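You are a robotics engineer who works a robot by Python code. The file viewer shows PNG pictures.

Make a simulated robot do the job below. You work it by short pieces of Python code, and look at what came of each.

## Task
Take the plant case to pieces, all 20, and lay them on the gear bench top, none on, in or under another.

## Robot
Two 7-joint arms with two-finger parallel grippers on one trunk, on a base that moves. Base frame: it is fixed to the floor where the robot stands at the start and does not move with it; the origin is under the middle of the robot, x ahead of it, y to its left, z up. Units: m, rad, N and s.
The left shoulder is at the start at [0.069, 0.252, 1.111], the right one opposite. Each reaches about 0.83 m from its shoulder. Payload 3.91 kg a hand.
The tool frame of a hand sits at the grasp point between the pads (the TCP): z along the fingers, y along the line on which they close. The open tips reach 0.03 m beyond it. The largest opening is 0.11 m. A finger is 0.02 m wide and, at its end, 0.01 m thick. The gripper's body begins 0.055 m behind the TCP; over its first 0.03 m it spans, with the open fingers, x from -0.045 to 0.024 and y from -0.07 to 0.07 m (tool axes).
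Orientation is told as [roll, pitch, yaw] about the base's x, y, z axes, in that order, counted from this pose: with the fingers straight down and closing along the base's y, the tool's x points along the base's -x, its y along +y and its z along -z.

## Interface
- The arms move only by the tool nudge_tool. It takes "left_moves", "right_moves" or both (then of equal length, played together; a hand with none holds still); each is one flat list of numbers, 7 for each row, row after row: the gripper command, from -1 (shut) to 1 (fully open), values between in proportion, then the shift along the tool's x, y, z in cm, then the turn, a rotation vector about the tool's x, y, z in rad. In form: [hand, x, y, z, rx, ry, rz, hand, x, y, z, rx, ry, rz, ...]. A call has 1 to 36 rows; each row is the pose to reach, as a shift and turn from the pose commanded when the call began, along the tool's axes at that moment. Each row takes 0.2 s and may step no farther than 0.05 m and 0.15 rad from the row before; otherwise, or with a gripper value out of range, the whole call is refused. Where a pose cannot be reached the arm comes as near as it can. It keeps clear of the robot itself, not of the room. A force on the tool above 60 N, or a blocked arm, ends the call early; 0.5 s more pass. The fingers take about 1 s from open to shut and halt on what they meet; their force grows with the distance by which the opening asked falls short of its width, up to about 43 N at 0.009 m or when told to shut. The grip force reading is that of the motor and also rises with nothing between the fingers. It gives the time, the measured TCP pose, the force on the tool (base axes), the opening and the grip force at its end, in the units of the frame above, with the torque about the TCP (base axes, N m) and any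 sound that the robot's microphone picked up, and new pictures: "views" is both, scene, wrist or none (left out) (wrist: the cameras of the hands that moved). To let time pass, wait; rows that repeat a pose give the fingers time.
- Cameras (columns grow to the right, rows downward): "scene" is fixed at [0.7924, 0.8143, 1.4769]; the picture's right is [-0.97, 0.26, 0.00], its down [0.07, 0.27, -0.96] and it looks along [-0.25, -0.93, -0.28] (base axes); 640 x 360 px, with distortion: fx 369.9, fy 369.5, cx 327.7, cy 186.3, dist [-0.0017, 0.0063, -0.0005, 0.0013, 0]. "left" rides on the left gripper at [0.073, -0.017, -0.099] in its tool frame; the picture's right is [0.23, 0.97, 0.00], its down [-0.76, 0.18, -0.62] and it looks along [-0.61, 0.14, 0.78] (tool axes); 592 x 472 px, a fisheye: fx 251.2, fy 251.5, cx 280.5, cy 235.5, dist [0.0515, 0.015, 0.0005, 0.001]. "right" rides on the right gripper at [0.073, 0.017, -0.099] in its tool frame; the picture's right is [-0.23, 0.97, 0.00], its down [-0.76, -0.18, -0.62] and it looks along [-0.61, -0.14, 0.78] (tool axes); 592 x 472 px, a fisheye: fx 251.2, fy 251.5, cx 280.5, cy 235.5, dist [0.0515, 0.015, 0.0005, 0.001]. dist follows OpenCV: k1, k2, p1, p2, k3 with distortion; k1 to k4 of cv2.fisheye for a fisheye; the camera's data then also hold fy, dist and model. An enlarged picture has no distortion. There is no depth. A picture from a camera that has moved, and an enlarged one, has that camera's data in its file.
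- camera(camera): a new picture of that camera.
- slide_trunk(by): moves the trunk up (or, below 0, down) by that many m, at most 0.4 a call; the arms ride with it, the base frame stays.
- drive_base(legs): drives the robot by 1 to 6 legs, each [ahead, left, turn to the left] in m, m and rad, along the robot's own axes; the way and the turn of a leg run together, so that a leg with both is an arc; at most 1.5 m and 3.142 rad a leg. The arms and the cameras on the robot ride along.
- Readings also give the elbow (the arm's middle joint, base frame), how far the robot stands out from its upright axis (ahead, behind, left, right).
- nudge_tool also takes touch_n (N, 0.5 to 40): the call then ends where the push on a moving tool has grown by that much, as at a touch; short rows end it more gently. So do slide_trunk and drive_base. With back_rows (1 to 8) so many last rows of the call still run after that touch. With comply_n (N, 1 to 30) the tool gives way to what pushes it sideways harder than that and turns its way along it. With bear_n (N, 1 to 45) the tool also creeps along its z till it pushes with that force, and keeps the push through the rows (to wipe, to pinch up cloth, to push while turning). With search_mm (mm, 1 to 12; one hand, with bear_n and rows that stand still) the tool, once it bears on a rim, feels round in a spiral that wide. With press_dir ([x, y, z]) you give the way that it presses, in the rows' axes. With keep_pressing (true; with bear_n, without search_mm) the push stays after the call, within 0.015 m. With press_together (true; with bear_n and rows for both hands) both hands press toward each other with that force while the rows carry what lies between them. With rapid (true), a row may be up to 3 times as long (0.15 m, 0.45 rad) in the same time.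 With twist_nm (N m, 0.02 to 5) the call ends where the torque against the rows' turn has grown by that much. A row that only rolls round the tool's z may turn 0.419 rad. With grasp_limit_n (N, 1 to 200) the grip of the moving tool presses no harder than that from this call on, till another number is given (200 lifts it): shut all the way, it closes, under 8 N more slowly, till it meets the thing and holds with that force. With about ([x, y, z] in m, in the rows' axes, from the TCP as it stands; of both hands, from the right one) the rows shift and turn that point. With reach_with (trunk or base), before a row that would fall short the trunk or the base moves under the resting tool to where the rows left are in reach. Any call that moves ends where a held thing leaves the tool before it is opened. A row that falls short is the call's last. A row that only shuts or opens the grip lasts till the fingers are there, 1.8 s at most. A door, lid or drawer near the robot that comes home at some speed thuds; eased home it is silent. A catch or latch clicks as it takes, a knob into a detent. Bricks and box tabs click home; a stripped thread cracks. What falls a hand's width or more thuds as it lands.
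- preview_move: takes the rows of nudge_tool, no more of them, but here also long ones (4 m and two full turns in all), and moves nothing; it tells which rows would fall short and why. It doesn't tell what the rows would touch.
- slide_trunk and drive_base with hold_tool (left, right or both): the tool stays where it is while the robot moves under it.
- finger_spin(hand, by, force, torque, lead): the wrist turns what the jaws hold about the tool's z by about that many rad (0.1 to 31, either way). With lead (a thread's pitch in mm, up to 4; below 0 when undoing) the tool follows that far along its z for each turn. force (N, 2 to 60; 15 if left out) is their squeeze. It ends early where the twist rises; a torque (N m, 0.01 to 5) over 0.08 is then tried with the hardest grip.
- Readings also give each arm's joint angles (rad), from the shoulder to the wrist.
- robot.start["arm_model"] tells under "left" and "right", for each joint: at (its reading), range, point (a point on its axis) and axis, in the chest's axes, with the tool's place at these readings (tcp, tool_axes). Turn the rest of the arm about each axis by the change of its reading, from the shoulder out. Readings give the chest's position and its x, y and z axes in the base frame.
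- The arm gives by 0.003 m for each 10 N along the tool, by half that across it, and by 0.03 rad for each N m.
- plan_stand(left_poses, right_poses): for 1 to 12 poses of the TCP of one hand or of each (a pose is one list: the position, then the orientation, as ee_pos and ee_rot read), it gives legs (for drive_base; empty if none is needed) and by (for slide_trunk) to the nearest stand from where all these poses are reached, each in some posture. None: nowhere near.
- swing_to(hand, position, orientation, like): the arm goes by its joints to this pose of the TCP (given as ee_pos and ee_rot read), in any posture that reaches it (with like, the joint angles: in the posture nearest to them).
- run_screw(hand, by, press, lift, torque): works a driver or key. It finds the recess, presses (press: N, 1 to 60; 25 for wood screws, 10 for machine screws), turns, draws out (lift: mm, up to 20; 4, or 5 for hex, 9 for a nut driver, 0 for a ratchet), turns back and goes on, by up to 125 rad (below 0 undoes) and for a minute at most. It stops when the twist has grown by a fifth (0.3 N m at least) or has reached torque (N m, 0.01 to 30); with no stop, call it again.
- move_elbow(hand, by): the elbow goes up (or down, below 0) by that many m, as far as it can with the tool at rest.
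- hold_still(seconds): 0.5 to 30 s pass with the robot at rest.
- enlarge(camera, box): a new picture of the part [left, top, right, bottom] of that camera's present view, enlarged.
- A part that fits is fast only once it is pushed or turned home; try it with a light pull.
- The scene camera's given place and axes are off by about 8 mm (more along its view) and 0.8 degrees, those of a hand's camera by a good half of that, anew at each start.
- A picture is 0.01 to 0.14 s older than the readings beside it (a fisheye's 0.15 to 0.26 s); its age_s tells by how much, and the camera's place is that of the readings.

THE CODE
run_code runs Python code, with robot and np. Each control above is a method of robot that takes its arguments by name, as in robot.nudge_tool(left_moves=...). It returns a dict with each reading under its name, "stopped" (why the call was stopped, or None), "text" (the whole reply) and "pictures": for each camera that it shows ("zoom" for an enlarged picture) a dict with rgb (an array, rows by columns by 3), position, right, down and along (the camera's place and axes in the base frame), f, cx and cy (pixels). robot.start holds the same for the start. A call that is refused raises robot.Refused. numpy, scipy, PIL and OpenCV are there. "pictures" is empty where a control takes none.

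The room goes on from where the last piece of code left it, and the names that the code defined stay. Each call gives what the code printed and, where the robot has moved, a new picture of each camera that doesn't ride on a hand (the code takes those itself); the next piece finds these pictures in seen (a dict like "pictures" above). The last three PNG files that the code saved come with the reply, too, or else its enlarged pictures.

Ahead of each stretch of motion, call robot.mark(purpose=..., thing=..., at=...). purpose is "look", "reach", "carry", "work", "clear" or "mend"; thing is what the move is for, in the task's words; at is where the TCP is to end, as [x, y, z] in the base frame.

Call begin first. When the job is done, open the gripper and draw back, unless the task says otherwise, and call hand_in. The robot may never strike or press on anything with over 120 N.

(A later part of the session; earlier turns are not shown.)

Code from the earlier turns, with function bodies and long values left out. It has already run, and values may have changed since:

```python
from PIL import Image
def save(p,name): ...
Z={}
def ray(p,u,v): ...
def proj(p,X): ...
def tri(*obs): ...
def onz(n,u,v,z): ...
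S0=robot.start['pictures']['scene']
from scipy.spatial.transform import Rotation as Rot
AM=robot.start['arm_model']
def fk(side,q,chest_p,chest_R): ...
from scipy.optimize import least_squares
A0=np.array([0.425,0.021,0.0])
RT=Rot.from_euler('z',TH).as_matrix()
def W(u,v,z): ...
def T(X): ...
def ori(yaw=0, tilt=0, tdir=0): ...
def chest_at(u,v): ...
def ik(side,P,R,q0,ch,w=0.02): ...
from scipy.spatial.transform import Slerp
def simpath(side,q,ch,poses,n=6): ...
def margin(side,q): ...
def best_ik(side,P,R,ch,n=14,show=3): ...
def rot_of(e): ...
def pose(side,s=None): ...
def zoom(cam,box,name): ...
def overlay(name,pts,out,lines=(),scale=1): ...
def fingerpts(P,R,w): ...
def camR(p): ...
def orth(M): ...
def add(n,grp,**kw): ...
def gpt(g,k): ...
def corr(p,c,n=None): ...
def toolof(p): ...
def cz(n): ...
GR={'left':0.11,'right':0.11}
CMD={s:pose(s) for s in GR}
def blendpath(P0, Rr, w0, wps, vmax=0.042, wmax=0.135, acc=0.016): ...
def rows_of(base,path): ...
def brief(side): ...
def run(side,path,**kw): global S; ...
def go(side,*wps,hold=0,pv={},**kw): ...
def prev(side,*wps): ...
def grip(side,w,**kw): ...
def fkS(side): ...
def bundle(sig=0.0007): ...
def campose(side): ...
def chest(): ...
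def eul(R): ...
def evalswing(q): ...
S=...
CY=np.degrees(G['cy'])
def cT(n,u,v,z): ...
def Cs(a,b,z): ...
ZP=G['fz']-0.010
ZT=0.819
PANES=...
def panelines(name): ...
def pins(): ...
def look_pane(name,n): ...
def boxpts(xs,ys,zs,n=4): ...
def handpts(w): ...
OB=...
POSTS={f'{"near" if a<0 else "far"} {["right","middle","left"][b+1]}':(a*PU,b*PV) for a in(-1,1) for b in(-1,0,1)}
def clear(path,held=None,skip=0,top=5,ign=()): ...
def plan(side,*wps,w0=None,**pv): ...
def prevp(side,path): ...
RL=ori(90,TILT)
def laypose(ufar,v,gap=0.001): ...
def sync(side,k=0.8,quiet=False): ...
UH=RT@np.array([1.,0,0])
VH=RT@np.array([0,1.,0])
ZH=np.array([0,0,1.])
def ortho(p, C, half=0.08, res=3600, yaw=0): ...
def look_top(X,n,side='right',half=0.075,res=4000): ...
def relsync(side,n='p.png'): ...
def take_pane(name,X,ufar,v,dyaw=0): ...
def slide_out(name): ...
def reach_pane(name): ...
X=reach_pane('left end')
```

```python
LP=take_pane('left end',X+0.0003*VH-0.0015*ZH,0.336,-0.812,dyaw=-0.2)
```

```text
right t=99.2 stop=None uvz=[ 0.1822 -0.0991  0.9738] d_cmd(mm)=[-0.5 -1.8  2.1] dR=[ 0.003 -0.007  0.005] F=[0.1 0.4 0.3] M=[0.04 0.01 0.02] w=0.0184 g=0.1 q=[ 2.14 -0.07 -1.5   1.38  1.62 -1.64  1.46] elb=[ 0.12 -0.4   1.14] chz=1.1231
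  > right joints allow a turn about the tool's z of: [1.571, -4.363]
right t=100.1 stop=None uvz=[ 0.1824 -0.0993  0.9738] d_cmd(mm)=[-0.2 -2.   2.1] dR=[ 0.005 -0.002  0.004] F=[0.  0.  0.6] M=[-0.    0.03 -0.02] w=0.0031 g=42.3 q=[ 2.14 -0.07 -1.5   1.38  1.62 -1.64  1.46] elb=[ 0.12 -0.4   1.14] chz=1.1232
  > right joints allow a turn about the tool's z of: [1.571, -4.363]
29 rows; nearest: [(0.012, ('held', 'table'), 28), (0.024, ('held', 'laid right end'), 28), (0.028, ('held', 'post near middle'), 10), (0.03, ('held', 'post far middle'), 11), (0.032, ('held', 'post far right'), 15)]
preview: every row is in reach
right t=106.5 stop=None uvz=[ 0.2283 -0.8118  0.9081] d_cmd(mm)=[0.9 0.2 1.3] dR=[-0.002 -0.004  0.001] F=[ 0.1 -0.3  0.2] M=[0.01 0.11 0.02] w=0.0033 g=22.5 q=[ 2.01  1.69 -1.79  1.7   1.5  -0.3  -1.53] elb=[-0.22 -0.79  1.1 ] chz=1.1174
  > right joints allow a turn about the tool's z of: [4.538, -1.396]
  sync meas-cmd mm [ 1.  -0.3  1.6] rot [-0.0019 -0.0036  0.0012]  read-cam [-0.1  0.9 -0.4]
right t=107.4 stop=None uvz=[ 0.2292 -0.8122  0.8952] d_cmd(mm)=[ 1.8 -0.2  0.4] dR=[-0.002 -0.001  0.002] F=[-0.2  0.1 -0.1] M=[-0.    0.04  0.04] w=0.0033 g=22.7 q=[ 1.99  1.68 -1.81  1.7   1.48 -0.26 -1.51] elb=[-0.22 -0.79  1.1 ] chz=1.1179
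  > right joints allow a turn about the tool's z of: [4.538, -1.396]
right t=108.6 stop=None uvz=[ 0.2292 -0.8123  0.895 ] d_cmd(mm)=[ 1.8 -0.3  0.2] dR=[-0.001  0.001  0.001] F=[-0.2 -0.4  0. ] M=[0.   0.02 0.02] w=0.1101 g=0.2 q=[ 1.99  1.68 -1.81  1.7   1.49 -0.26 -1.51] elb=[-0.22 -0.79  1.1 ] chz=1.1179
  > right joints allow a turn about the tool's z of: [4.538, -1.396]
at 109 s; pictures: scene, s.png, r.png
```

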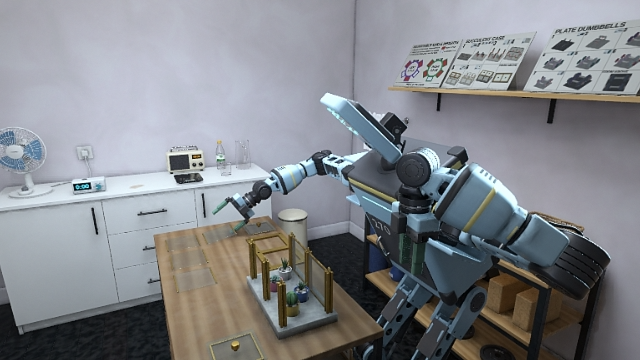

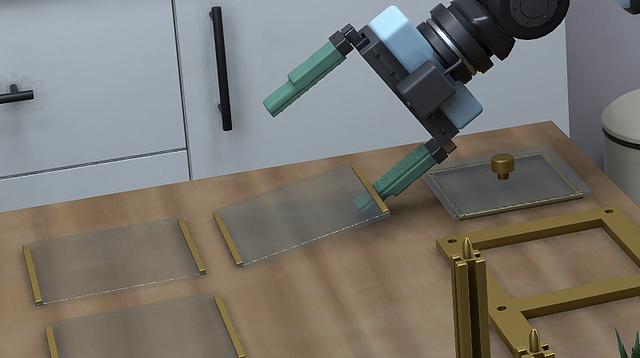

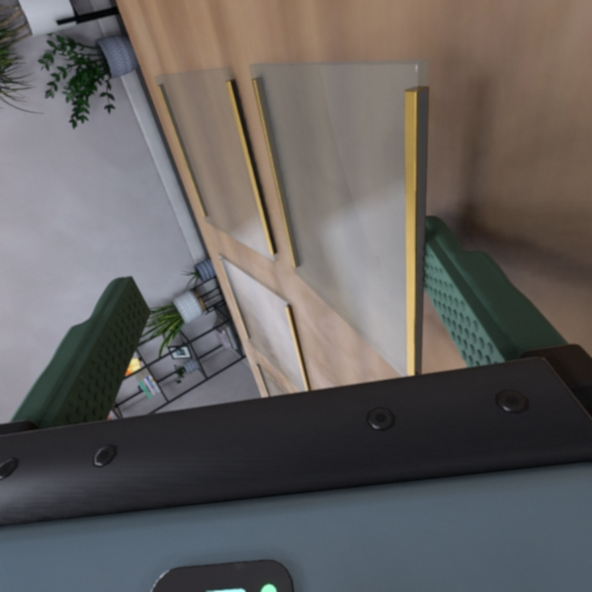

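```python
def slide_out(name):
    P=CMD['right'][0];zt=CMD['right'][1][:,2]
    P1=P-0.016*UH;P2=P1-0.014*zt;P3=P2-0.008*UH+0.03*ZH
    robot.mark(purpose='clear',thing=name+' pane of the plant case',at=P3.tolist())
    path=plan('right',dict(P=P1,v=0.006,r=0.003),dict(P=P2,v=0.01,r=0.005),dict(P=P3));clear(path,top=3,ign=['laid '+name]);run('right',path)
slide_out('left end')
zoom('scene',[170,200,280,260],'s.png')
X=reach_pane('near left')
```

```text
7 rows; nearest: [(0.005, ('hand', 'table'), 0), (0.025, ('hand', 'lidR'), 2), (0.032, ('hand', 'knobR'), 3)]
right t=110.4 stop=None uvz=[ 0.1917 -0.8123  0.9337] d_cmd(mm)=[-0.1 -0.3  1.1] dR=[-0.001  0.001  0.001] F=[0.5 0.9 0. ] M=[ 0.02 -0.02  0.  ] w=0.1101 g=0.0 q=[ 2.04  1.82 -1.74  1.82  1.53 -0.39 -1.58] elb=[-0.27 -0.78  1.1 ] chz=1.1165
  > right joints allow a turn about the tool's z of: [4.538, -1.396]
20 rows; nearest: [(0.017, ('hand', 'pane near left'), 19), (0.039, ('hand', 'post near middle'), 15), (0.039, ('hand', 'post near right'), 12), (0.048, ('hand', 'post near left'), 19), (0.048, ('hand', 'table'), 0)]
preview: every row is in reach
right t=114.9 stop=None uvz=[ 0.1128 -0.1656  1.0125] d_cmd(mm)=[-1.5 -0.8  1.8] dR=[ 0.005 -0.002  0.001] F=[ 0.2 -0.1  0. ] M=[-0.02 -0.03  0.  ] w=0.03 g=0.1 q=[ 2.27  0.15 -1.48  1.81  1.78 -1.64  0.11] elb=[ 0.12 -0.48  1.17] chz=1.1189
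  > right joints allow a turn about the tool's z of: [3.142, -3.142]
  sync meas-cmd mm [-1.4 -0.2  1.7] rot [ 0.0049 -0.0019 -0.0006]  read-cam [-0.2 -1.2  0.2]
model [ 0.1143 -0.1647  0.9687] tool by camera [ 0.113  -0.1644  1.0123]
at 115 s; pictures: scene, s.png, p.png, o_p.png
```

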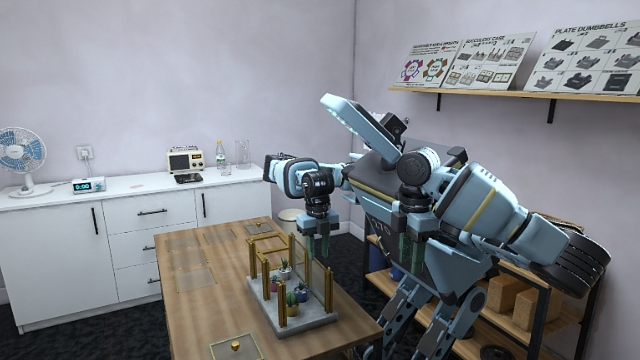

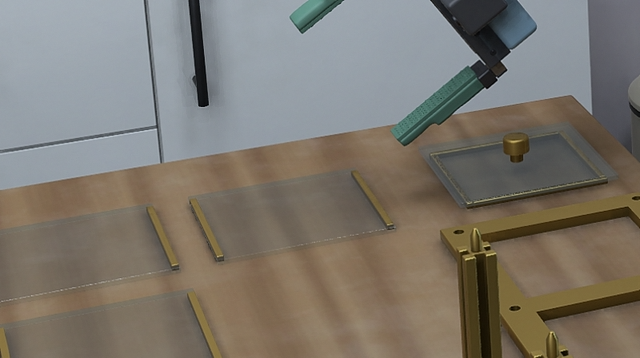

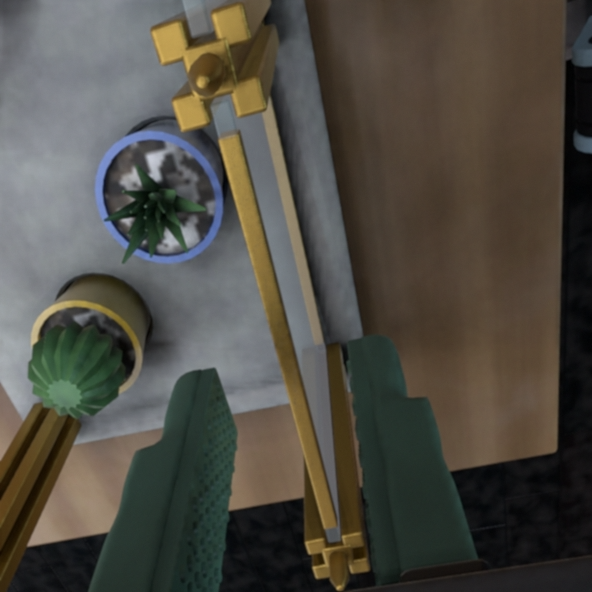

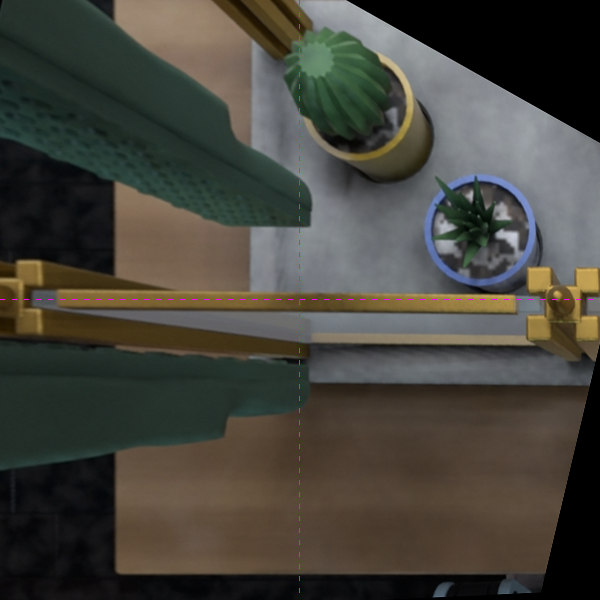

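```python
LP=take_pane('near left',X-0.0005*UH+0.002*VH+0.0005*ZH,0.336,-0.652,dyaw=-0.2)
```

```text
right t=115.9 stop=None uvz=[ 0.1148 -0.1645  0.9749] d_cmd(mm)=[ 1.  -1.7  1.2] dR=[-0.003  0.003  0.002] F=[-0.8 -0.2  0.4] M=[0.01 0.01 0.  ] w=0.0177 g=0.1 q=[ 2.21  0.14 -1.53  1.82  1.72 -1.6   0.12] elb=[ 0.12 -0.47  1.15] chz=1.1186
  > right joints allow a turn about the tool's z of: [3.142, -3.142]
right t=116.7 stop=None uvz=[ 0.1147 -0.1641  0.9747] d_cmd(mm)=[ 0.9 -1.4  1. ] dR=[-0.003  0.003  0.002] F=[-0.7 -0.1 -0.2] M=[ 0.   -0.04  0.  ] w=0.0035 g=42.8 q=[ 2.21  0.14 -1.53  1.82  1.71 -1.6   0.12] elb=[ 0.12 -0.47  1.15] chz=1.1186
  > right joints allow a turn about the tool's z of: [3.142, -3.142]
25 rows; nearest: [(0.012, ('held', 'table'), 24), (0.024, ('held', 'laid far right'), 24), (0.032, ('held', 'post near middle'), 10), (0.033, ('held', 'laid left end'), 24), (0.038, ('held', 'post near right'), 11)]
preview: every row is in reach
right t=122.1 stop=None uvz=[ 0.2284 -0.653   0.9066] d_cmd(mm)=[ 1.  -1.  -0.2] dR=[0.003 0.002 0.003] F=[ 0.   0.  -0.9] M=[-0.    0.08  0.01] w=0.0033 g=21.8 q=[ 1.89  1.6  -1.69  2.15  0.52 -0.61 -0.44] elb=[-0.19 -0.79  1.1 ] chz=1.1145
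  > right joints allow a turn about the tool's z of: [3.316, -2.443]
  sync meas-cmd mm [ 1.3 -1.5 -0.3] rot [0.002  0.0018 0.0027]  read-cam [-0.6  1.2  0.3]
right t=123.0 stop=None uvz=[ 0.2288 -0.651   0.8951] d_cmd(mm)=[1.4 1.  0.3] dR=[-0.     0.002  0.005] F=[-0.1  0.2 -0.7] M=[0.03 0.05 0.01] w=0.0033 g=22.7 q=[ 1.87  1.59 -1.7   2.14  0.46 -0.59 -0.39] elb=[-0.19 -0.79  1.09] chz=1.1145
  > right joints allow a turn about the tool's z of: [3.316, -2.618]
right t=124.2 stop=None uvz=[ 0.2286 -0.6522  0.8961] d_cmd(mm)=[ 1.2 -0.2  1.3] dR=[-0.     0.002  0.005] F=[-0.9 -1.5  0.1] M=[-0.01  0.01  0.  ] w=0.1101 g=0.1 q=[ 1.87  1.59 -1.7   2.14  0.46 -0.59 -0.39] elb=[-0.19 -0.79  1.09] chz=1.1145
  > right joints allow a turn about the tool's z of: [3.316, -2.618]
at 124 s; pictures: scene, s.png, r.png
```

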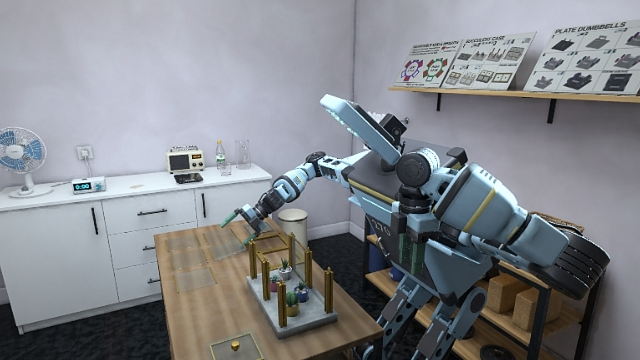

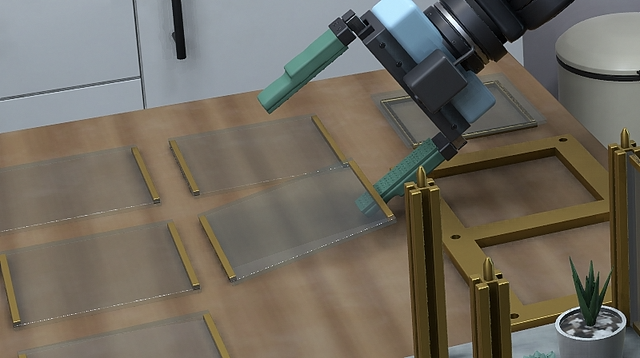

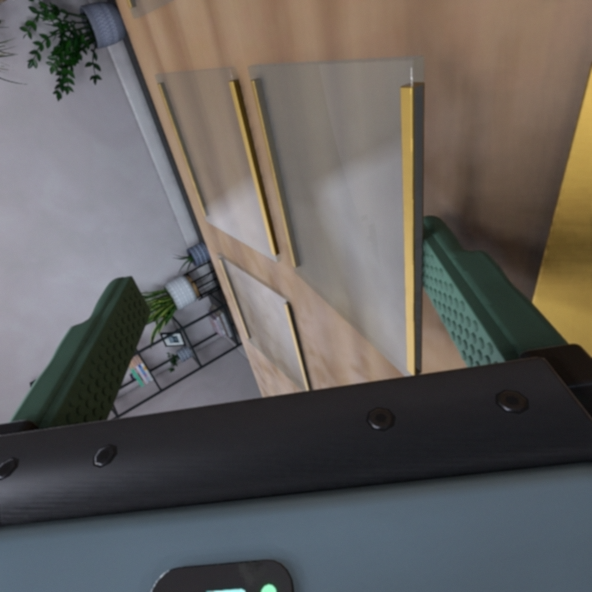

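```python
slide_out('near left')
zoom('scene',[170,205,290,285],'s.png')
X=reach_pane('near right')
```

```text
7 rows; nearest: [(0.005, ('hand', 'frame'), 2), (0.005, ('hand', 'table'), 0), (0.079, ('hand', 'lidR'), 0)]
right t=126.0 stop=None uvz=[ 0.1929 -0.6518  0.9339] d_cmd(mm)=[1.1 0.2 1.3] dR=[0.001 0.004 0.004] F=[ 0.3 -0.2  0.3] M=[ 0.03  0.03 -0.02] w=0.1101 g=0.1 q=[ 1.86  1.73 -1.6   2.28  0.61 -0.64 -0.51] elb=[-0.23 -0.79  1.11] chz=1.1145
  > right joints allow a turn about the tool's z of: [3.665, -2.618]
13 rows; nearest: [(0.017, ('hand', 'pane near right'), 12), (0.039, ('hand', 'post near right'), 8), (0.041, ('hand', 'frame'), 0), (0.048, ('hand', 'post near middle'), 12), (0.051, ('hand', 'table'), 0)]
preview: every row is in reach
right t=129.1 stop=None uvz=[ 0.1152 -0.3002  1.0118] d_cmd(mm)=[ 2.1 -0.1  1.1] dR=[-0.003  0.001 -0.001] F=[-0.1 -0.6 -0.6] M=[ 0.02  0.02 -0.01] w=0.0498 g=0.0 q=[ 2.24  0.55 -1.43  2.09  1.8  -1.7   0.  ] elb=[ 0.08 -0.6   1.16] chz=1.114
  > right joints allow a turn about the tool's z of: [3.316, -2.967]
  sync meas-cmd mm [ 1.9 -0.5  0. ] rot [-0.0039  0.0017 -0.0008]  read-cam [0.5 0.8 2.1]
model [ 0.1131 -0.3001  0.9687] tool by camera [ 0.1147 -0.3011  1.0096]
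at 129 s; pictures: scene, s.png, p.png, o_p.png
```

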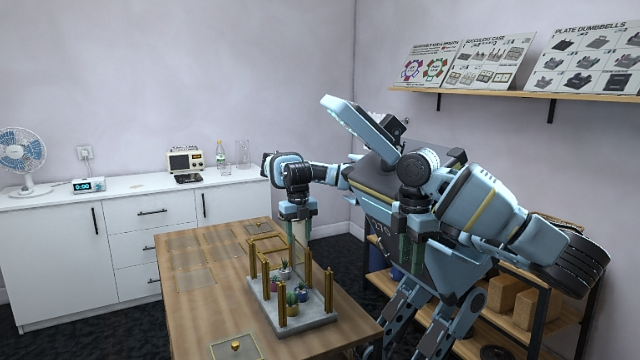

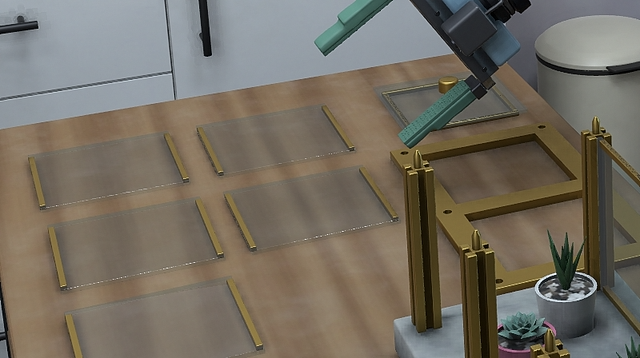

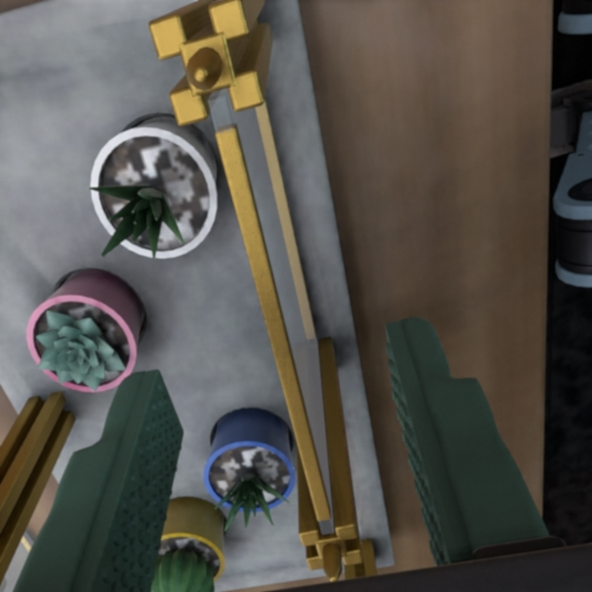

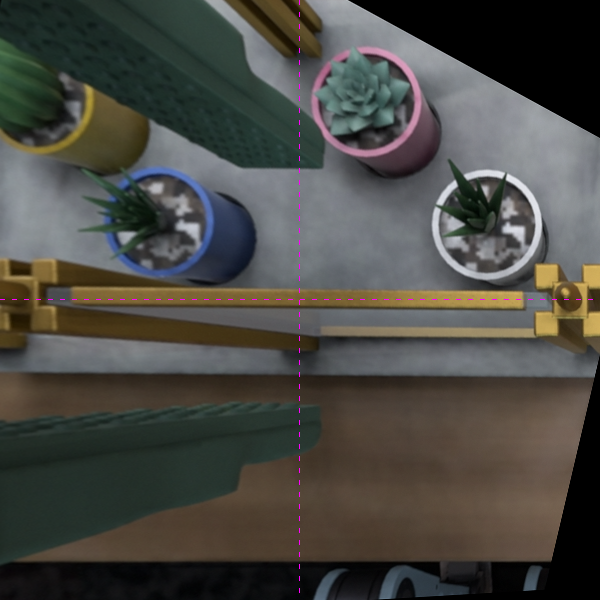

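```python
L6=laypose(0.336,-0.492,0.0005)
ok=prevp('right',plan('right',dict(P=X+[0,0,0.175]),dict(P=W(0.17,-0.455,1.145),R=ori(90,8)),dict(P=L6+[0,0,0.075],R=RL),dict(P=L6,r=0.001),dict(P=L6-0.028*UH+0.008*ZH,r=0.001),dict(P=L6-0.03*UH+0.04*ZH)))
if ok: LP=take_pane('near right',X+0.0005*UH+0.0005*VH,0.336,-0.492)
```

```text
preview: every row is in reach
right t=130.9 stop=None uvz=[ 0.1119 -0.2977  0.9754] d_cmd(mm)=[-1.7  2.   2.2] dR=[ 0.005 -0.003 -0.002] F=[0.  0.5 0.9] M=[0.   0.02 0.01] w=0.0182 g=0.1 q=[ 2.19  0.56 -1.49  2.13  1.72 -1.64  0.02] elb=[ 0.09 -0.61  1.14] chz=1.1144
  > right joints allow a turn about the tool's z of: [2.967, -2.967]
right t=132.3 stop=None uvz=[ 0.1118 -0.2978  0.9751] d_cmd(mm)=[-1.8  1.9  1.9] dR=[ 0.005 -0.001 -0.002] F=[-0.4  0.5  0.7] M=[-0.02  0.01 -0.02] w=0.0033 g=22.5 q=[ 2.19  0.56 -1.49  2.13  1.72 -1.64  0.02] elb=[ 0.09 -0.61  1.14] chz=1.1144
  > right joints allow a turn about the tool's z of: [2.967, -2.967]
21 rows; nearest: [(0.012, ('held', 'table'), 20), (0.024, ('held', 'laid far left'), 20), (0.024, ('held', 'post far right'), 13), (0.033, ('held', 'laid near left'), 20), (0.04, ('held', 'laid far right'), 20)]
preview: every row is in reach
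right t=136.9 stop=None uvz=[ 0.2274 -0.4916  0.9073] d_cmd(mm)=[-0.   0.4  0.5] dR=[ 0.003 -0.001 -0.001] F=[-0.5 -0.9 -0.5] M=[ 0.01  0.05 -0.01] w=0.0033 g=22.4 q=[ 1.89  1.23 -1.7   2.37  0.31 -1.14 -0.09] elb=[-0.07 -0.76  1.07] chz=1.1135
  > right joints allow a turn about the tool's z of: [3.316, -3.316]
  sync meas-cmd mm [0.5 0.7 0.9] rot [ 0.0026 -0.0014 -0.0011]  read-cam [-1.  -0.6 -0.8]
right t=138.0 stop=None uvz=[ 0.2272 -0.4913  0.8943] d_cmd(mm)=[-0.2  0.7 -0.5] dR=[-0.     0.002  0.001] F=[-0.   0.3  0. ] M=[-0.02  0.04 -0.03] w=0.0033 g=22.3 q=[ 1.87  1.22 -1.73  2.35  0.26 -1.13 -0.06] elb=[-0.07 -0.76  1.07] chz=1.1155
  > right joints allow a turn about the tool's z of: [4.887, -3.316]
right t=139.1 stop=None uvz=[ 0.2276 -0.4913  0.8938] d_cmd(mm)=[ 0.2  0.7 -1. ] dR=[-0.     0.002  0.001] F=[ 0.4  0.6 -1. ] M=[-0.03  0.01 -0.02] w=0.1098 g=0.1 q=[ 1.87  1.22 -1.73  2.35  0.26 -1.13 -0.06] elb=[-0.07 -0.76  1.07] chz=1.1155
  > right joints allow a turn about the tool's z of: [4.887, -3.316]
at 139 s; pictures: scene, s.png, r.png
```

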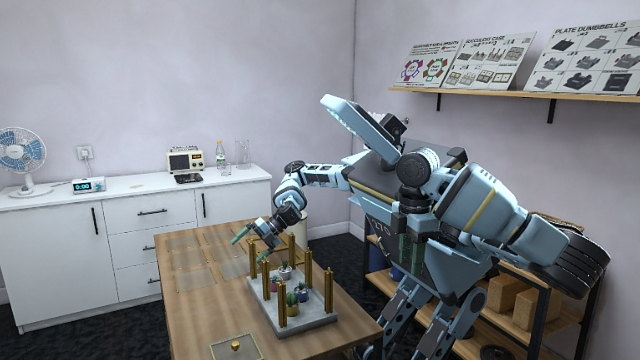

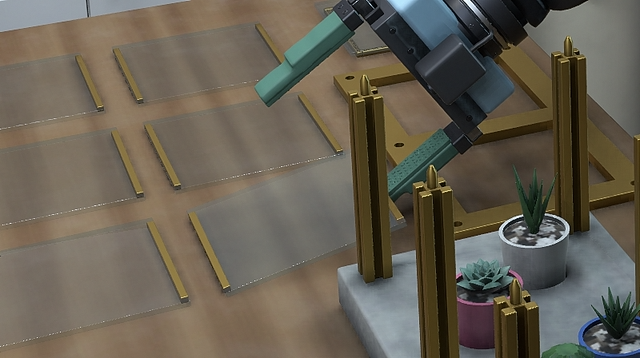

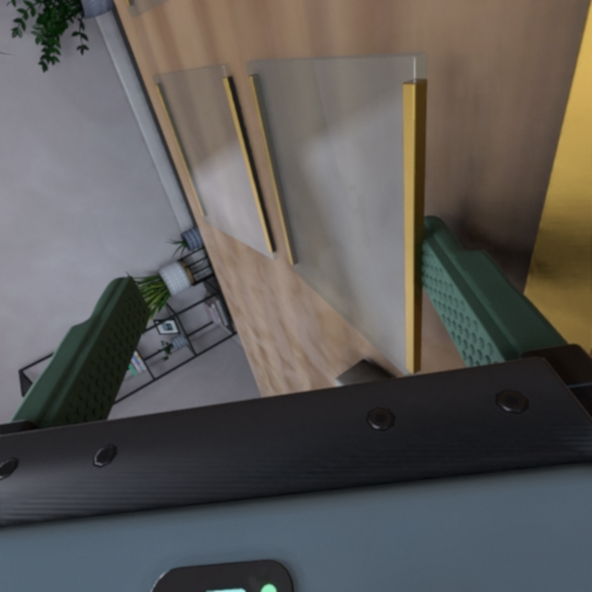

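```python
slide_out('near right')
for nm,o in dict(white=[('r10.png',343,202),('s9a.png',132,71),('p.png',154,190)],pink=[('r10.png',447,280),('s8b.png',276,176),('p.png',81,343)],blue=[('r6.png',327,221),('s9a.png',284,261),('p.png',250,476)],yellow=[('r6.png',404,277),('s8b.png',328,256),('l1b.png',285,343)]).items():
    t=tri(*[(cz(n),u,v) for n,u,v in o]);print(nm,T(t[0]),t[1])
zoom('scene',[262,255,322,315],'s15.png')
zoom('scene',[215,190,335,300],'s16.png')
zoom('left',[40,170,150,280],'l15.png')
```

```text
7 rows; nearest: [(0.005, ('hand', 'frame'), 2), (0.005, ('hand', 'table'), 0), (0.063, ('hand', 'base'), 1)]
right t=140.9 stop=None uvz=[ 0.1912 -0.4913  0.9337] d_cmd(mm)=[-0.6  0.7  1.1] dR=[-0.     0.002  0.003] F=[0.1 0.4 0. ] M=[-0.   -0.01 -0.05] w=0.1098 g=0.0 q=[ 1.92  1.31 -1.67  2.51  0.35 -1.21 -0.1 ] elb=[-0.1  -0.77  1.08] chz=1.1155
  > right joints allow a turn about the tool's z of: [3.316, -3.142]
white [ 0.1552 -0.3255  0.8732] [0.0025, 0.0004, 0.0022]
pink [ 0.2037 -0.2765  0.877 ] [0.0014, 0.0013, 0.0024]
blue [ 0.1563 -0.1906  0.8738] [0.0007, 0.0004, 0.0004]
yellow [ 0.2062 -0.1406  0.8722] [0.001, 0.0014, 0.0023]
at 141 s; pictures: scene, s15.png, s16.png, l15.png
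```

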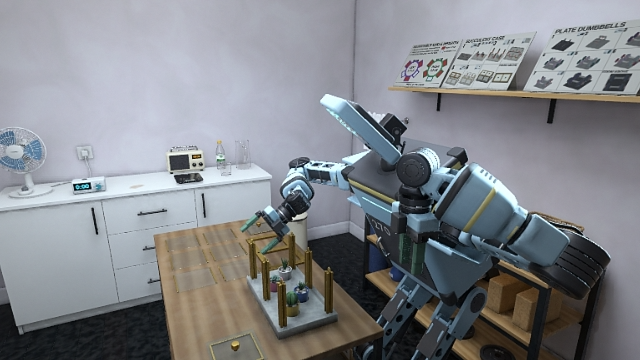

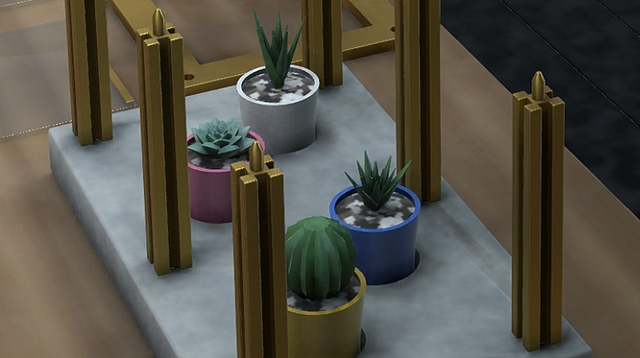

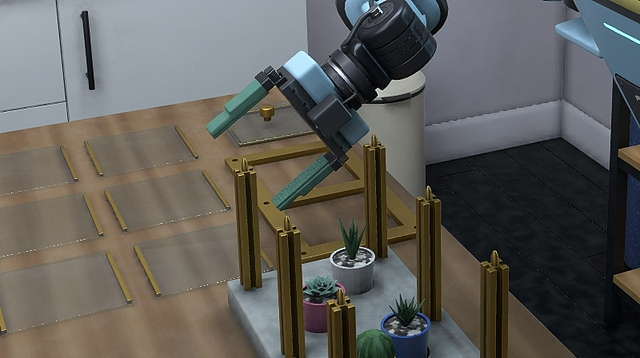

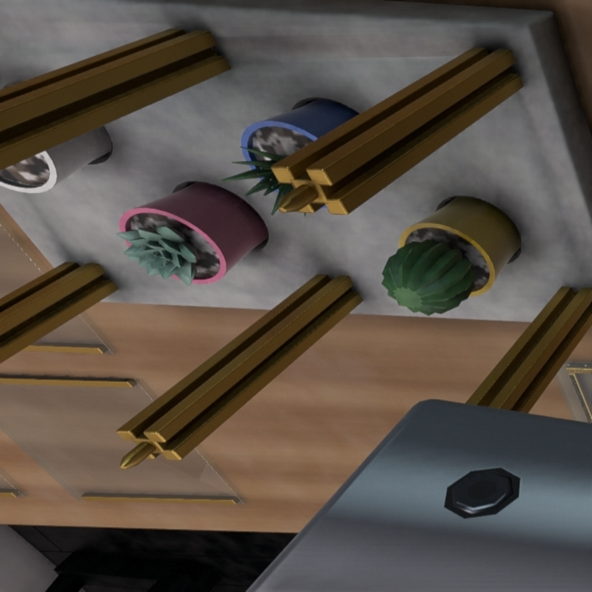

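```python
POTS=dict(white=(0.156,-0.325,0.922),pink=(0.205,-0.279,0.895),blue=(0.157,-0.190,0.91),yellow=(0.206,-0.142,0.915))
for k,(u,v,z) in POTS.items(): OB['pot '+k]=((u-0.023,u+0.023),(v-0.023,v+0.023),(0.84,z))
ZG=0.946
RG=ori(CY+90,60,90+CY);RLP=ori(180,30,0)
def postgrip(name,off=np.zeros(3)):
    return Cs(*POSTS[name],ZG)+off+0.002*VH-0.03*RG[:,2]
c0=Cs(0,0,ZG)+0.002*VH-0.03*RG[:,2]
POSTPTS=(np.array([Cs(a,b,z) for a in(-0.009,0.009) for b in(-0.009,0.009) for z in np.linspace(0.822,0.985,12)])-c0)@RG
AXIS=RG.T@(Cs(0,0,ZG)-c0)
def postlay(v,u=0.362): return W(u,v,ZT+0.009)-RLP@AXIS
print(T(postlay(-0.398)),((postlay(-0.398)+POSTPTS@RLP.T-A0)@RT).min(0),((postlay(-0.398)+POSTPTS@RLP.T-A0)@RT).max(0))
def armclear(path,q,dz=0.0):
    ch=chest();q=np.array(q);best=(9,);mm=(9,)
    for i,(P,R,w) in enumerate(path):
        wr=P-0.19*R[:,2];ez=0.5*(1.105+wr[2])+0.015+dz;q0=q.copy();rg=np.array(AM['right']['range'])
        def f(x):
            p,r,pts,_=fk('right',x,*ch);return np.r_[(p-P)*10,Rot.from_matrix(r@R.T).as_rotvec()*2,0.5*(pts[3][2]-ez),0.005*(x-q0)]
        q=least_squares(f,np.clip(q,rg[:,0]+1e-3,rg[:,1]-1e-3),bounds=(rg[:,0],rg[:,1]),max_nfev=30).x
        pts=fk('right',q,*ch)[2];m=margin('right',q)
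        if m.min()<mm[0]: mm=(round(m.min(),2),int(m.argmin())+1,i)
        for t,rad in [(0,0.05),(0.2,0.068),(0.35,0.068),(0.5,0.062),(0.75,0.05),(1,0.06)]:
            Q=T(pts[5]+(pts[3]-pts[5])*t)
            for k,b in OB.items():
                b=np.array(b);d=np.linalg.norm(np.maximum(0,np.maximum(b[:,0]-Q,Q-b[:,1])))-rad
                if d<best[0]: best=(round(d,3),k,i,t)
    print('   forearm',best,'joint margin',mm,q.round(2));return q
ORDER=['far right','near right','far middle','near middle','far left','near left']
PV_=dict(zip(ORDER,np.linspace(-0.397,-0.183,6)))
def path_reach(name,start,w0):
    Pg=postgrip(name);c=T(Pg);c0=T(start[0])
    if c0[0]<0.25: return blendpath(*start,w0,[dict(P=W(0.20,-0.50,1.0),R=ori(90,50,25),w=0.07,r=0.05),dict(P=Pg-0.04*RG[:,2]+0.01*ZH,R=RG,w=0.04)])
    return blendpath(*start,w0,[dict(P=start[0]-0.06*start[1][:,2]+0.02*ZH,r=0.04),dict(P=W(0.5*(c0[0]+c[0]),0.5*(c0[1]+c[1]-0.05),1.03),R=Rot.from_matrix([RLP,RG]).mean().as_matrix(),r=0.06,w=0.04),dict(P=Pg-0.04*RG[:,2]+0.01*ZH,R=RG)])
def path_carry(name,start,w0):
    Pg=start[0];L=postlay(PV_[name]);c=T(Pg);l=T(L)
    sl=Slerp([0,1],Rot.from_matrix([RG,RLP]))
    return blendpath(*start,w0,[dict(P=Pg+0.028*ZH,v=0.01,r=0.002),dict(P=Pg+(0.07 if c[0]>0.2 else 0.125)*ZH,r=0.03),dict(P=W(0.5*(c[0]+l[0])+0.02,0.5*(c[1]+l[1]),1.04 if c[0]>0.2 else 1.06),R=sl(0.45).as_matrix(),r=0.05),dict(P=L+0.07*ZH,R=RLP,r=0.04),dict(P=L+0.012*ZH)])
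OBsave=dict(OB);start=CMD['right'];q=S['right_joint angles']
for name in ORDER:
    print(name)
    p1=path_reach(name,start,0.11 if name=='far right' else 0.03);p1+=blendpath(*p1[-1],[dict(P=postgrip(name),w=0.034)])
    clear(p1,skip=3,top=3,ign=['post '+name,'table']);q=armclear(p1[::2],q)
    del OB['post '+name]
    p2=path_carry(name,p1[-1][:2],0.018);clear(p2,POSTPTS,skip=5,top=4,ign=['table']);q=armclear(p2[::2]+[(postlay(PV_[name]),RLP,0)],q)
    start=(postlay(PV_[name]),RLP)
OB=OBsave
```

```text
[ 0.347 -0.398  0.852] [ 0.323 -0.407  0.819] [ 0.486 -0.389  0.837]
far right
16 rows; nearest: [(0.051, ('hand', 'pot white'), 15), (0.078, ('hand', 'post near right'), 15), (0.082, ('hand', 'pot pink'), 15)]
   forearm (np.float64(0.101), 'post near right', 0, 0) joint margin (np.float64(0.01), 4, 0) [ 2.07  1.03 -1.67  1.67  2.56 -0.96 -1.32]
23 rows; nearest: [(0.016, ('hand', 'laid far left'), 22), (0.023, ('hand', 'laid near right'), 22), (0.023, ('held', 'laid far left'), 22), (0.023, ('held', 'laid near right'), 22)]
   forearm (np.float64(0.054), 'post near right', 12, 0.2) joint margin (np.float64(0.29), 5, 2) [ 1.99  0.67 -1.71  1.66  0.99 -1.14 -1.98]
near right
23 rows; nearest: [(0.028, ('hand', 'pot white'), 22), (0.078, ('hand', 'base'), 3), (0.083, ('hand', 'laid near right'), 3)]
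   forearm (np.float64(0.055), 'post near right', 0, 0.2) joint margin (np.float64(0.3), 4, 11) [ 2.02  1.34 -1.67  2.21  2.39 -0.76 -1.15]
24 rows; nearest: [(0.023, ('held', 'pot white'), 5), (0.041, ('hand', 'post far middle'), 23), (0.043, ('hand', 'pot pink'), 23), (0.047, ('hand', 'base'), 23)]
   forearm (np.float64(0.059), 'pot white', 12, 0.2) joint margin (np.float64(0.29), 4, 1) [ 2.    0.56 -1.72  1.63  0.99 -1.17 -1.91]
far middle
23 rows; nearest: [(0.035, ('hand', 'pot white'), 22), (0.047, ('hand', 'pot pink'), 22), (0.055, ('hand', 'pot blue'), 22)]
   forearm (np.float64(0.066), 'pot white', 0, 0.2) joint margin (np.float64(0.42), 5, 9) [ 2.06  0.75 -1.68  1.72  2.4  -0.68 -1.06]
23 rows; nearest: [(0.04, ('held', 'pot pink'), 5), (0.043, ('hand', 'pot pink'), 22), (0.047, ('hand', 'base'), 22), (0.048, ('held', 'base'), 5)]
   forearm (np.float64(0.047), 'pot white', 12, 0.2) joint margin (np.float64(0.45), 5, 2) [ 2.    0.45 -1.72  1.58  0.98 -1.2  -1.86]
near middle
23 rows; nearest: [(0.03, ('hand', 'pot white'), 22), (0.036, ('hand', 'pot blue'), 22), (0.062, ('hand', 'pot pink'), 6)]
   forearm (np.float64(0.055), 'pot white', 0, 0.2) joint margin (np.float64(0.24), 4, 10) [ 2.06  0.95 -1.71  2.26  1.95 -0.47 -0.58]
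24 rows; nearest: [(0.034, ('held', 'pot blue'), 5), (0.037, ('held', 'pot pink'), 9), (0.037, ('held', 'pot white'), 8), (0.043, ('hand', 'pot pink'), 23)]
   forearm (np.float64(0.047), 'pot white', 12, 0.2) joint margin (np.float64(0.25), 4, 2) [ 2.01  0.34 -1.73  1.51  0.99 -1.22 -1.82]
far left
23 rows; nearest: [(0.019, ('hand', 'pot pink'), 22), (0.029, ('hand', 'pot yellow'), 22), (0.031, ('hand', 'pot white'), 22)]
   forearm (np.float64(0.055), 'pot white', 0, 0.2) joint margin (np.float64(0.6), 5, 9) [ 2.06  0.4  -1.69  1.59  2.23 -0.53 -0.81]
23 rows; nearest: [(0.032, ('hand', 'pot yellow'), 22), (0.036, ('held', 'pot yellow'), 5), (0.043, ('hand', 'pot pink'), 22), (0.047, ('hand', 'base'), 22)]
   forearm (np.float64(0.05), 'pot white', 12, 0.2) joint margin (np.float64(0.6), 2, 7) [ 2.01  0.22 -1.74  1.42  1.   -1.23 -1.79]
near left
23 rows; nearest: [(0.024, ('hand', 'pot white'), 22), (0.037, ('hand', 'pot blue'), 22), (0.05, ('hand', 'pot yellow'), 22)]
   forearm (np.float64(0.057), 'pot white', 0, 0.2) joint margin (np.float64(0.35), 4, 10) [ 2.06  0.51 -1.71  2.11  1.39 -0.41  0.1 ]
24 rows; nearest: [(0.017, ('held', 'pot yellow'), 9), (0.02, ('hand', 'lidL'), 23), (0.029, ('held', 'lidL'), 23), (0.032, ('hand', 'pot yellow'), 23)]
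   forearm (np.float64(0.053), 'pot white', 12, 0.35) joint margin (np.float64(0.4), 4, 2) [ 2.01  0.1  -1.74  1.31  1.02 -1.23 -1.78]
at 141 s; pictures: none, as the robot has not moved
```

```python
def postlines(name):
    a,b=POSTS[name];L=[(Cs(a+s*0.009,b-0.009,0.85),Cs(a+s*0.009,b-0.009,ZP)) for s in(-1,1)]
    return L+[(Cs(a-0.009,b-0.009,ZP),Cs(a+0.009,b-0.009,ZP))]
def reach_post(name):
    robot.mark(purpose='reach',thing=name+' post of the plant case',at=postgrip(name).tolist())
    path=path_reach(name,CMD['right'],GR['right']);clear(path,skip=3,top=3,ign=['table'])
    if not prevp('right',path): return
    run('right',path);sync('right',0.0)
    p=zoom('right',[190,90,400,290],'p.png');Z['t']=cz(p);overlay('t',[Cs(*POSTS[name],ZP+0.016)],'o2.png',postlines(name))
    c=proj(dict(S0),Cs(*POSTS[name],0.92));p=zoom('scene',[c[0]-60,c[1]-45,c[0]+60,c[1]+35],'s.png');Z['t']=cz(p);overlay('t',[Cs(*POSTS[name],ZP+0.016)],'s.png')
    Image.open('o2.png').save('o2.png')
reach_post('far right')
```

```text
13 rows; nearest: [(0.02, ('hand', 'post far right'), 12), (0.083, ('hand', 'pot white'), 12), (0.084, ('hand', 'post near right'), 3)]
preview: every row is in reach
right t=144.0 stop=None uvz=[ 0.2465 -0.4265  0.9921] d_cmd(mm)=[-0.9  1.2  1.1] dR=[-0.001 -0.001  0.001] F=[ 0.4 -0.3  0.7] M=[ 0.   -0.03 -0.01] w=0.0502 g=0.3 q=[ 1.99  1.08 -1.48  1.66  2.48 -1.07 -1.25] elb=[-0.03 -0.74  1.09] chz=1.1125
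  > right joints allow a turn about the tool's z of: [4.538, -1.92]
  sync meas-cmd mm [-1.1  1.5  0.7] rot [-0.0017 -0.0019  0.0012]  read-cam [ 0.5 -0.7  0.8]
at 144 s; pictures: scene, p.png, s.png, o2.png
```

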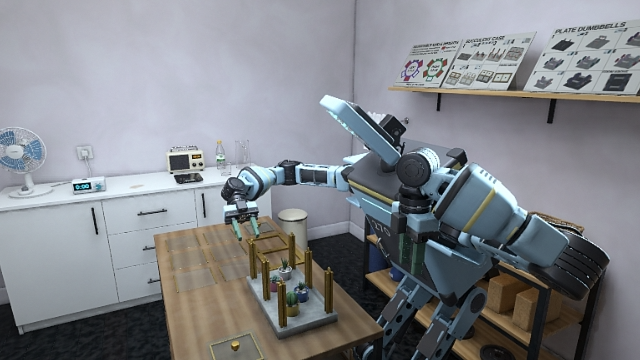

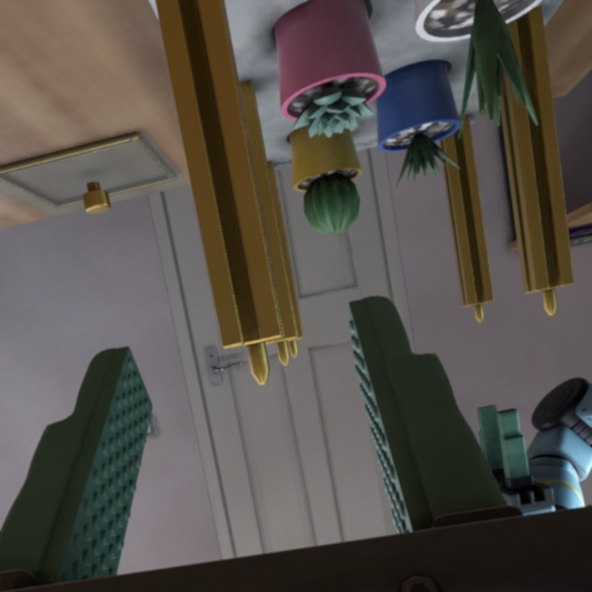

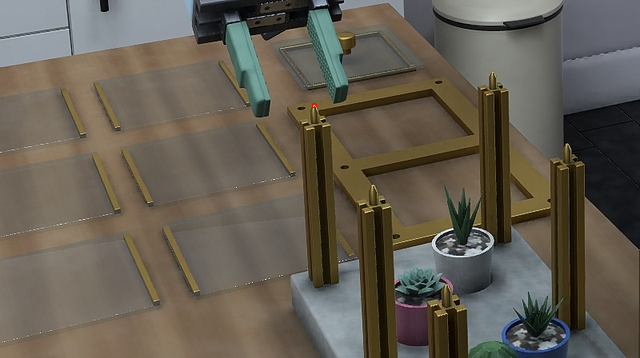

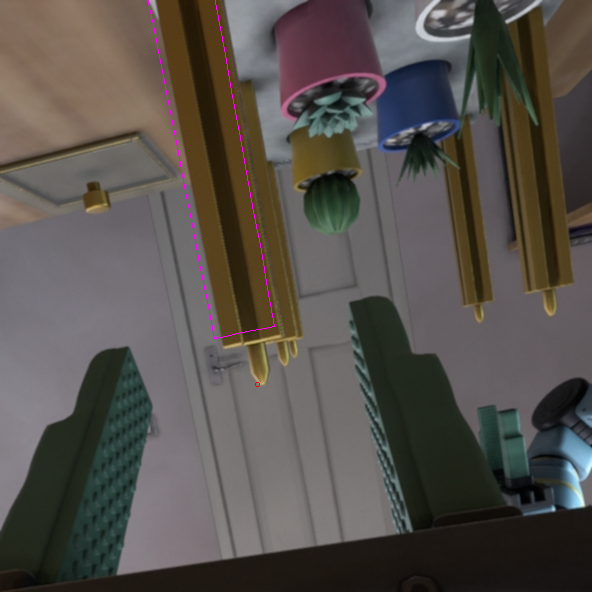

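```python
def post_off(name,*px):
    X=Cs(*POSTS[name],ZP);out=[]
    for u,v in px:
        o,d=ray(cz('p.png'),u,v);t=((X-0.009*VH-o)@VH)/(d@VH);out.append(o+t*d)
    m=np.mean(out,0);print('post face',[T(x) for x in out],'du',round((m-X)@UH,4));return ((m-X)@UH)*UH
def grip_post(name,off):
    relsync('right');Pg=postgrip(name,off)
    if not go('right',dict(P=Pg,R=RG,w=0.032,v=0.02)): return False
    grip('right',0.0,grasp_limit_n=35)
    F=RT.T@np.array(S['right_ft_force'])
    return 0.012<S['right_width']<0.02 and np.abs(F).max()<5
off=post_off('far right',(223,348),(282,338))
ok=grip_post('far right',off*0.9);print(ok)
if ok:
    robot.mark(purpose='carry',thing='far right post of the plant case',at=postlay(PV_['far right']).tolist())
    Pg=CMD['right'][0]
    go('right',dict(P=Pg+0.035*ZH,v=0.008),touch_n=15)
zoom('scene',[225,205,315,300],'s.png');zoom('right',[150,20,400,290],'r.png')
```

```text
post face [array([ 0.2549, -0.378 ,  0.972 ]), array([ 0.2374, -0.378 ,  0.9724])] du -0.0018
right t=146.0 stop=None uvz=[ 0.2469 -0.394   0.9618] d_cmd(mm)=[ 0.8 -1.   0.8] dR=[-0.001 -0.     0.003] F=[1.  0.2 0.2] M=[ 0.05 -0.    0.03] w=0.032 g=0.0 q=[ 1.93  1.02 -1.49  1.69  2.44 -0.98 -1.24] elb=[-0.02 -0.72  1.08] chz=1.1124
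  > right joints allow a turn about the tool's z of: [4.538, -1.92]
right t=146.7 stop=None uvz=[ 0.2468 -0.3939  0.9618] d_cmd(mm)=[ 0.7 -0.9  0.8] dR=[-0.001 -0.     0.003] F=[ 0.1  0.2 -0.7] M=[-0.02 -0.02  0.04] w=0.0174 g=34.1 q=[ 1.93  1.02 -1.49  1.69  2.44 -0.98 -1.24] elb=[-0.02 -0.72  1.08] chz=1.1124
  > right joints allow a turn about the tool's z of: [4.538, -1.92]
True
right t=148.5 stop=None uvz=[ 0.2472 -0.3945  0.9967] d_cmd(mm)=[ 1.1 -1.5  0.7] dR=[-0.001 -0.     0.003] F=[ 0.3 -0.6 -1. ] M=[-0.02  0.   -0.01] w=0.0175 g=34.3 q=[ 1.99  1.03 -1.48  1.7   2.45 -1.01 -1.18] elb=[-0.01 -0.72  1.09] chz=1.115
  > right joints allow a turn about the tool's z of: [4.363, -1.92]
  > heard: pop
at 148 s; pictures: scene, s.png, r.png
```

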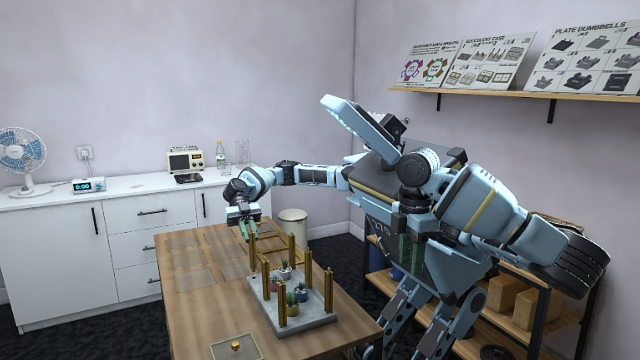

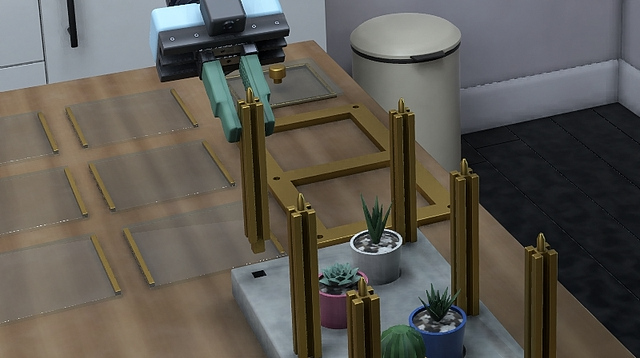

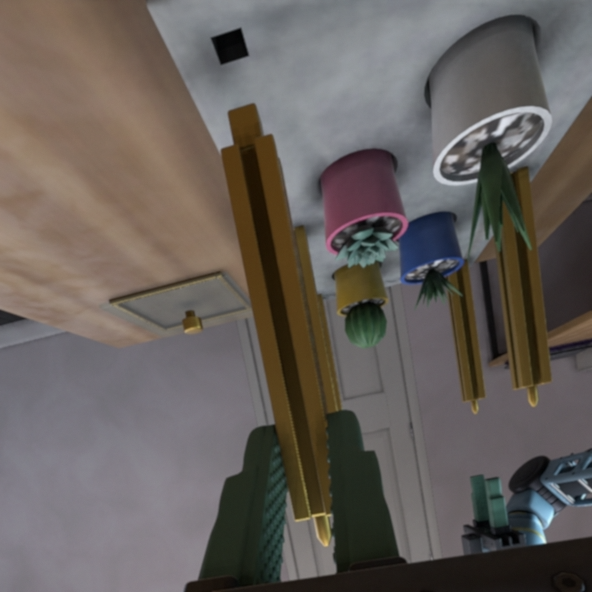

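```python
def carry_post(name,Pg,lift=False):
    L=postlay(PV_[name]);c=T(Pg);l=T(L);sl=Slerp([0,1],Rot.from_matrix([RG,RLP]));OB.pop('post '+name,None)
    far=c[0]>0.2
    wps=[dict(P=Pg+(0.07 if far else 0.135)*ZH,r=0.03),dict(P=W(0.5*(c[0]+l[0])+0.02,0.5*(c[1]+l[1]),1.04 if far else 1.075),R=sl(0.45).as_matrix(),r=0.05),dict(P=L+0.07*ZH,R=RLP,r=0.04),dict(P=L+0.013*ZH)]
    path=plan('right',*wps);clear(path,POSTPTS,skip=2,top=4,ign=['table'])
    if not prevp('right',path): return
    if not run('right',path): return
    sync('right')
    go('right',dict(P=L-0.005*ZH,R=RLP,v=0.005),touch_n=3)
    print('target z',L[2].round(4))
    c=proj(dict(S0),L);zoom('scene',[c[0]-55,c[1]-35,c[0]+45,c[1]+30],'s.png');zoom('right',[150,20,400,290],'r.png')
carry_post('far right',Pg)
```

```text
20 rows; nearest: [(0.023, ('held', 'laid far left'), 19), (0.023, ('held', 'laid near right'), 19), (0.024, ('hand', 'laid far left'), 19), (0.029, ('hand', 'laid near right'), 19)]
preview: every row is in reach
right t=153.0 stop=None uvz=[ 0.3469 -0.3976  0.865 ] d_cmd(mm)=[-0.1 -0.6  0. ] dR=[-0.003  0.003 -0.003] F=[-0.1  0.3 -0.9] M=[-0.01  0.02  0.01] w=0.0175 g=33.9 q=[ 2.12  0.65 -1.86  1.67  1.07 -1.07 -1.94] elb=[ 0.07 -0.63  1.11] chz=1.1186
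  > right joints allow a turn about the tool's z of: [6.283, -1.222]
  sync meas-cmd mm [ 0.2 -1.5  0.3] rot [-0.0045  0.0021 -0.0024]  read-cam [-0.7  1.9 -0.5]
right t=154.3 stop=stopped in row 4 (right hand): the force on the tool changed by as much as was asked; the commanded pose now lies on the row's line, as far along as the tool got uvz=[ 0.3481 -0.3962  0.8551] d_cmd(mm)=[1.1 0.8 8.1] dR=[-0.002 -0.002 -0.001] F=[ 0.6 -0.4 -0.5] M=[-0.04  0.04  0.01] w=0.0175 g=34.6 q=[ 2.09  0.65 -1.86  1.66  1.04 -1.06 -1.93] elb=[ 0.07 -0.63  1.11] chz=1.1185
  > right joints allow a turn about the tool's z of: [6.283, -1.222]
  > stopped in row 4 (right hand): the force on the tool changed by as much as was asked; the commanded pose now lies on the row's line, as far along as the tool got
target z 0.852
at 154 s; pictures: scene, s.png, r.png
```

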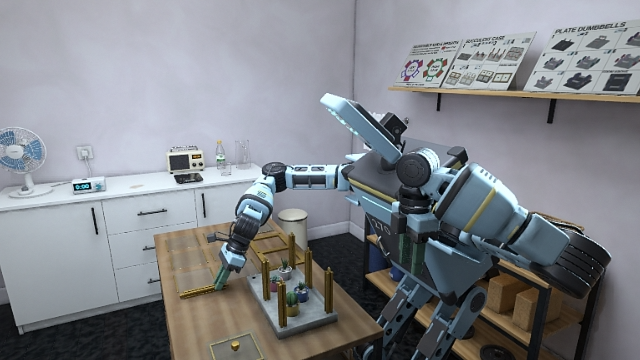

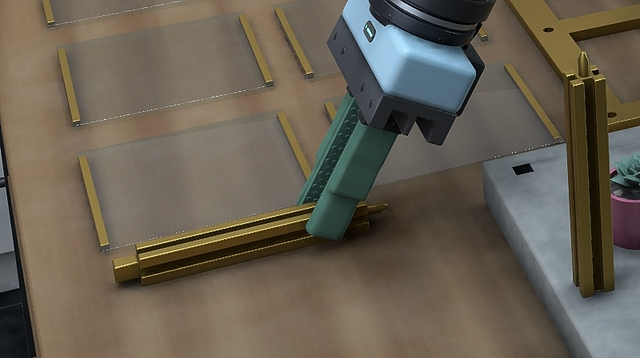

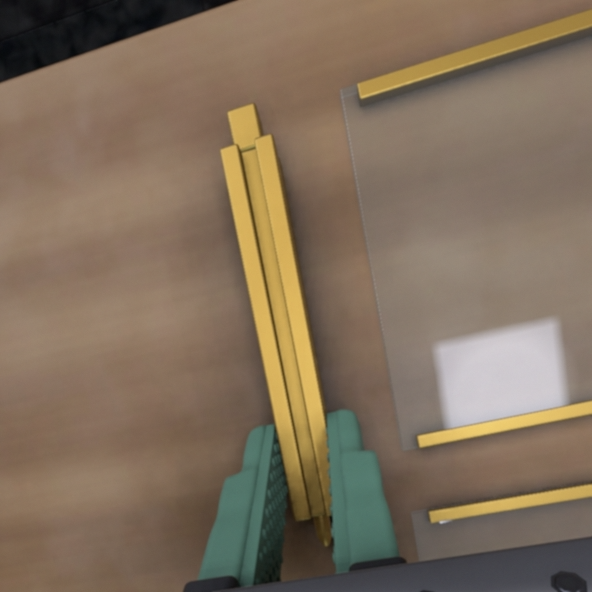

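```python
def release_post(name):
    v=PV_[name]
    robot.mark(purpose='clear',thing=name+' post of the plant case',at=(CMD['right'][0]-0.04*CMD['right'][1][:,2]).tolist())
    grip('right',0.03)
    OB['laid post '+name]=((0.323,0.486),(v-0.01,v+0.01),(0.8,0.838))
    zoom('right',[150,20,400,290],'r.png')
release_post('far right')
reach_post('near right')
```

```text
right t=154.9 stop=None uvz=[ 0.3452 -0.3974  0.8539] d_cmd(mm)=[-2.9 -1.1 -1.2] dR=[0. 0. 0.] F=[-0.7  0.4 -1.1] M=[-0.02  0.02  0.01] w=0.0302 g=0.1 q=[ 2.09  0.65 -1.86  1.66  1.04 -1.06 -1.93] elb=[ 0.07 -0.63  1.1 ] chz=1.1186
  > right joints allow a turn about the tool's z of: [6.283, -1.222]
20 rows; nearest: [(0.019, ('hand', 'post near right'), 17), (0.073, ('hand', 'pot white'), 19), (0.075, ('hand', 'laid post far right'), 3)]
preview: every row is in reach
right t=159.4 stop=None uvz=[ 0.1117 -0.4295  0.9911] d_cmd(mm)=[-0.2 -3.1  0.1] dR=[ 0.004  0.001 -0.002] F=[0.4 0.3 0.7] M=[-0.03 -0.03  0.  ] w=0.0394 g=0.1 q=[ 1.94  1.43 -1.51  2.17  2.45 -0.91 -1.19] elb=[-0.14 -0.78  1.1 ] chz=1.1209
  > right joints allow a turn about the tool's z of: [4.189, -1.745]
  sync meas-cmd mm [-0.4 -2.5 -0.2] rot [ 0.0044  0.0019 -0.0009]  read-cam [ 0.4 -1.1  0.5]
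at 159 s; pictures: scene, p.png, s.png, o2.png
```

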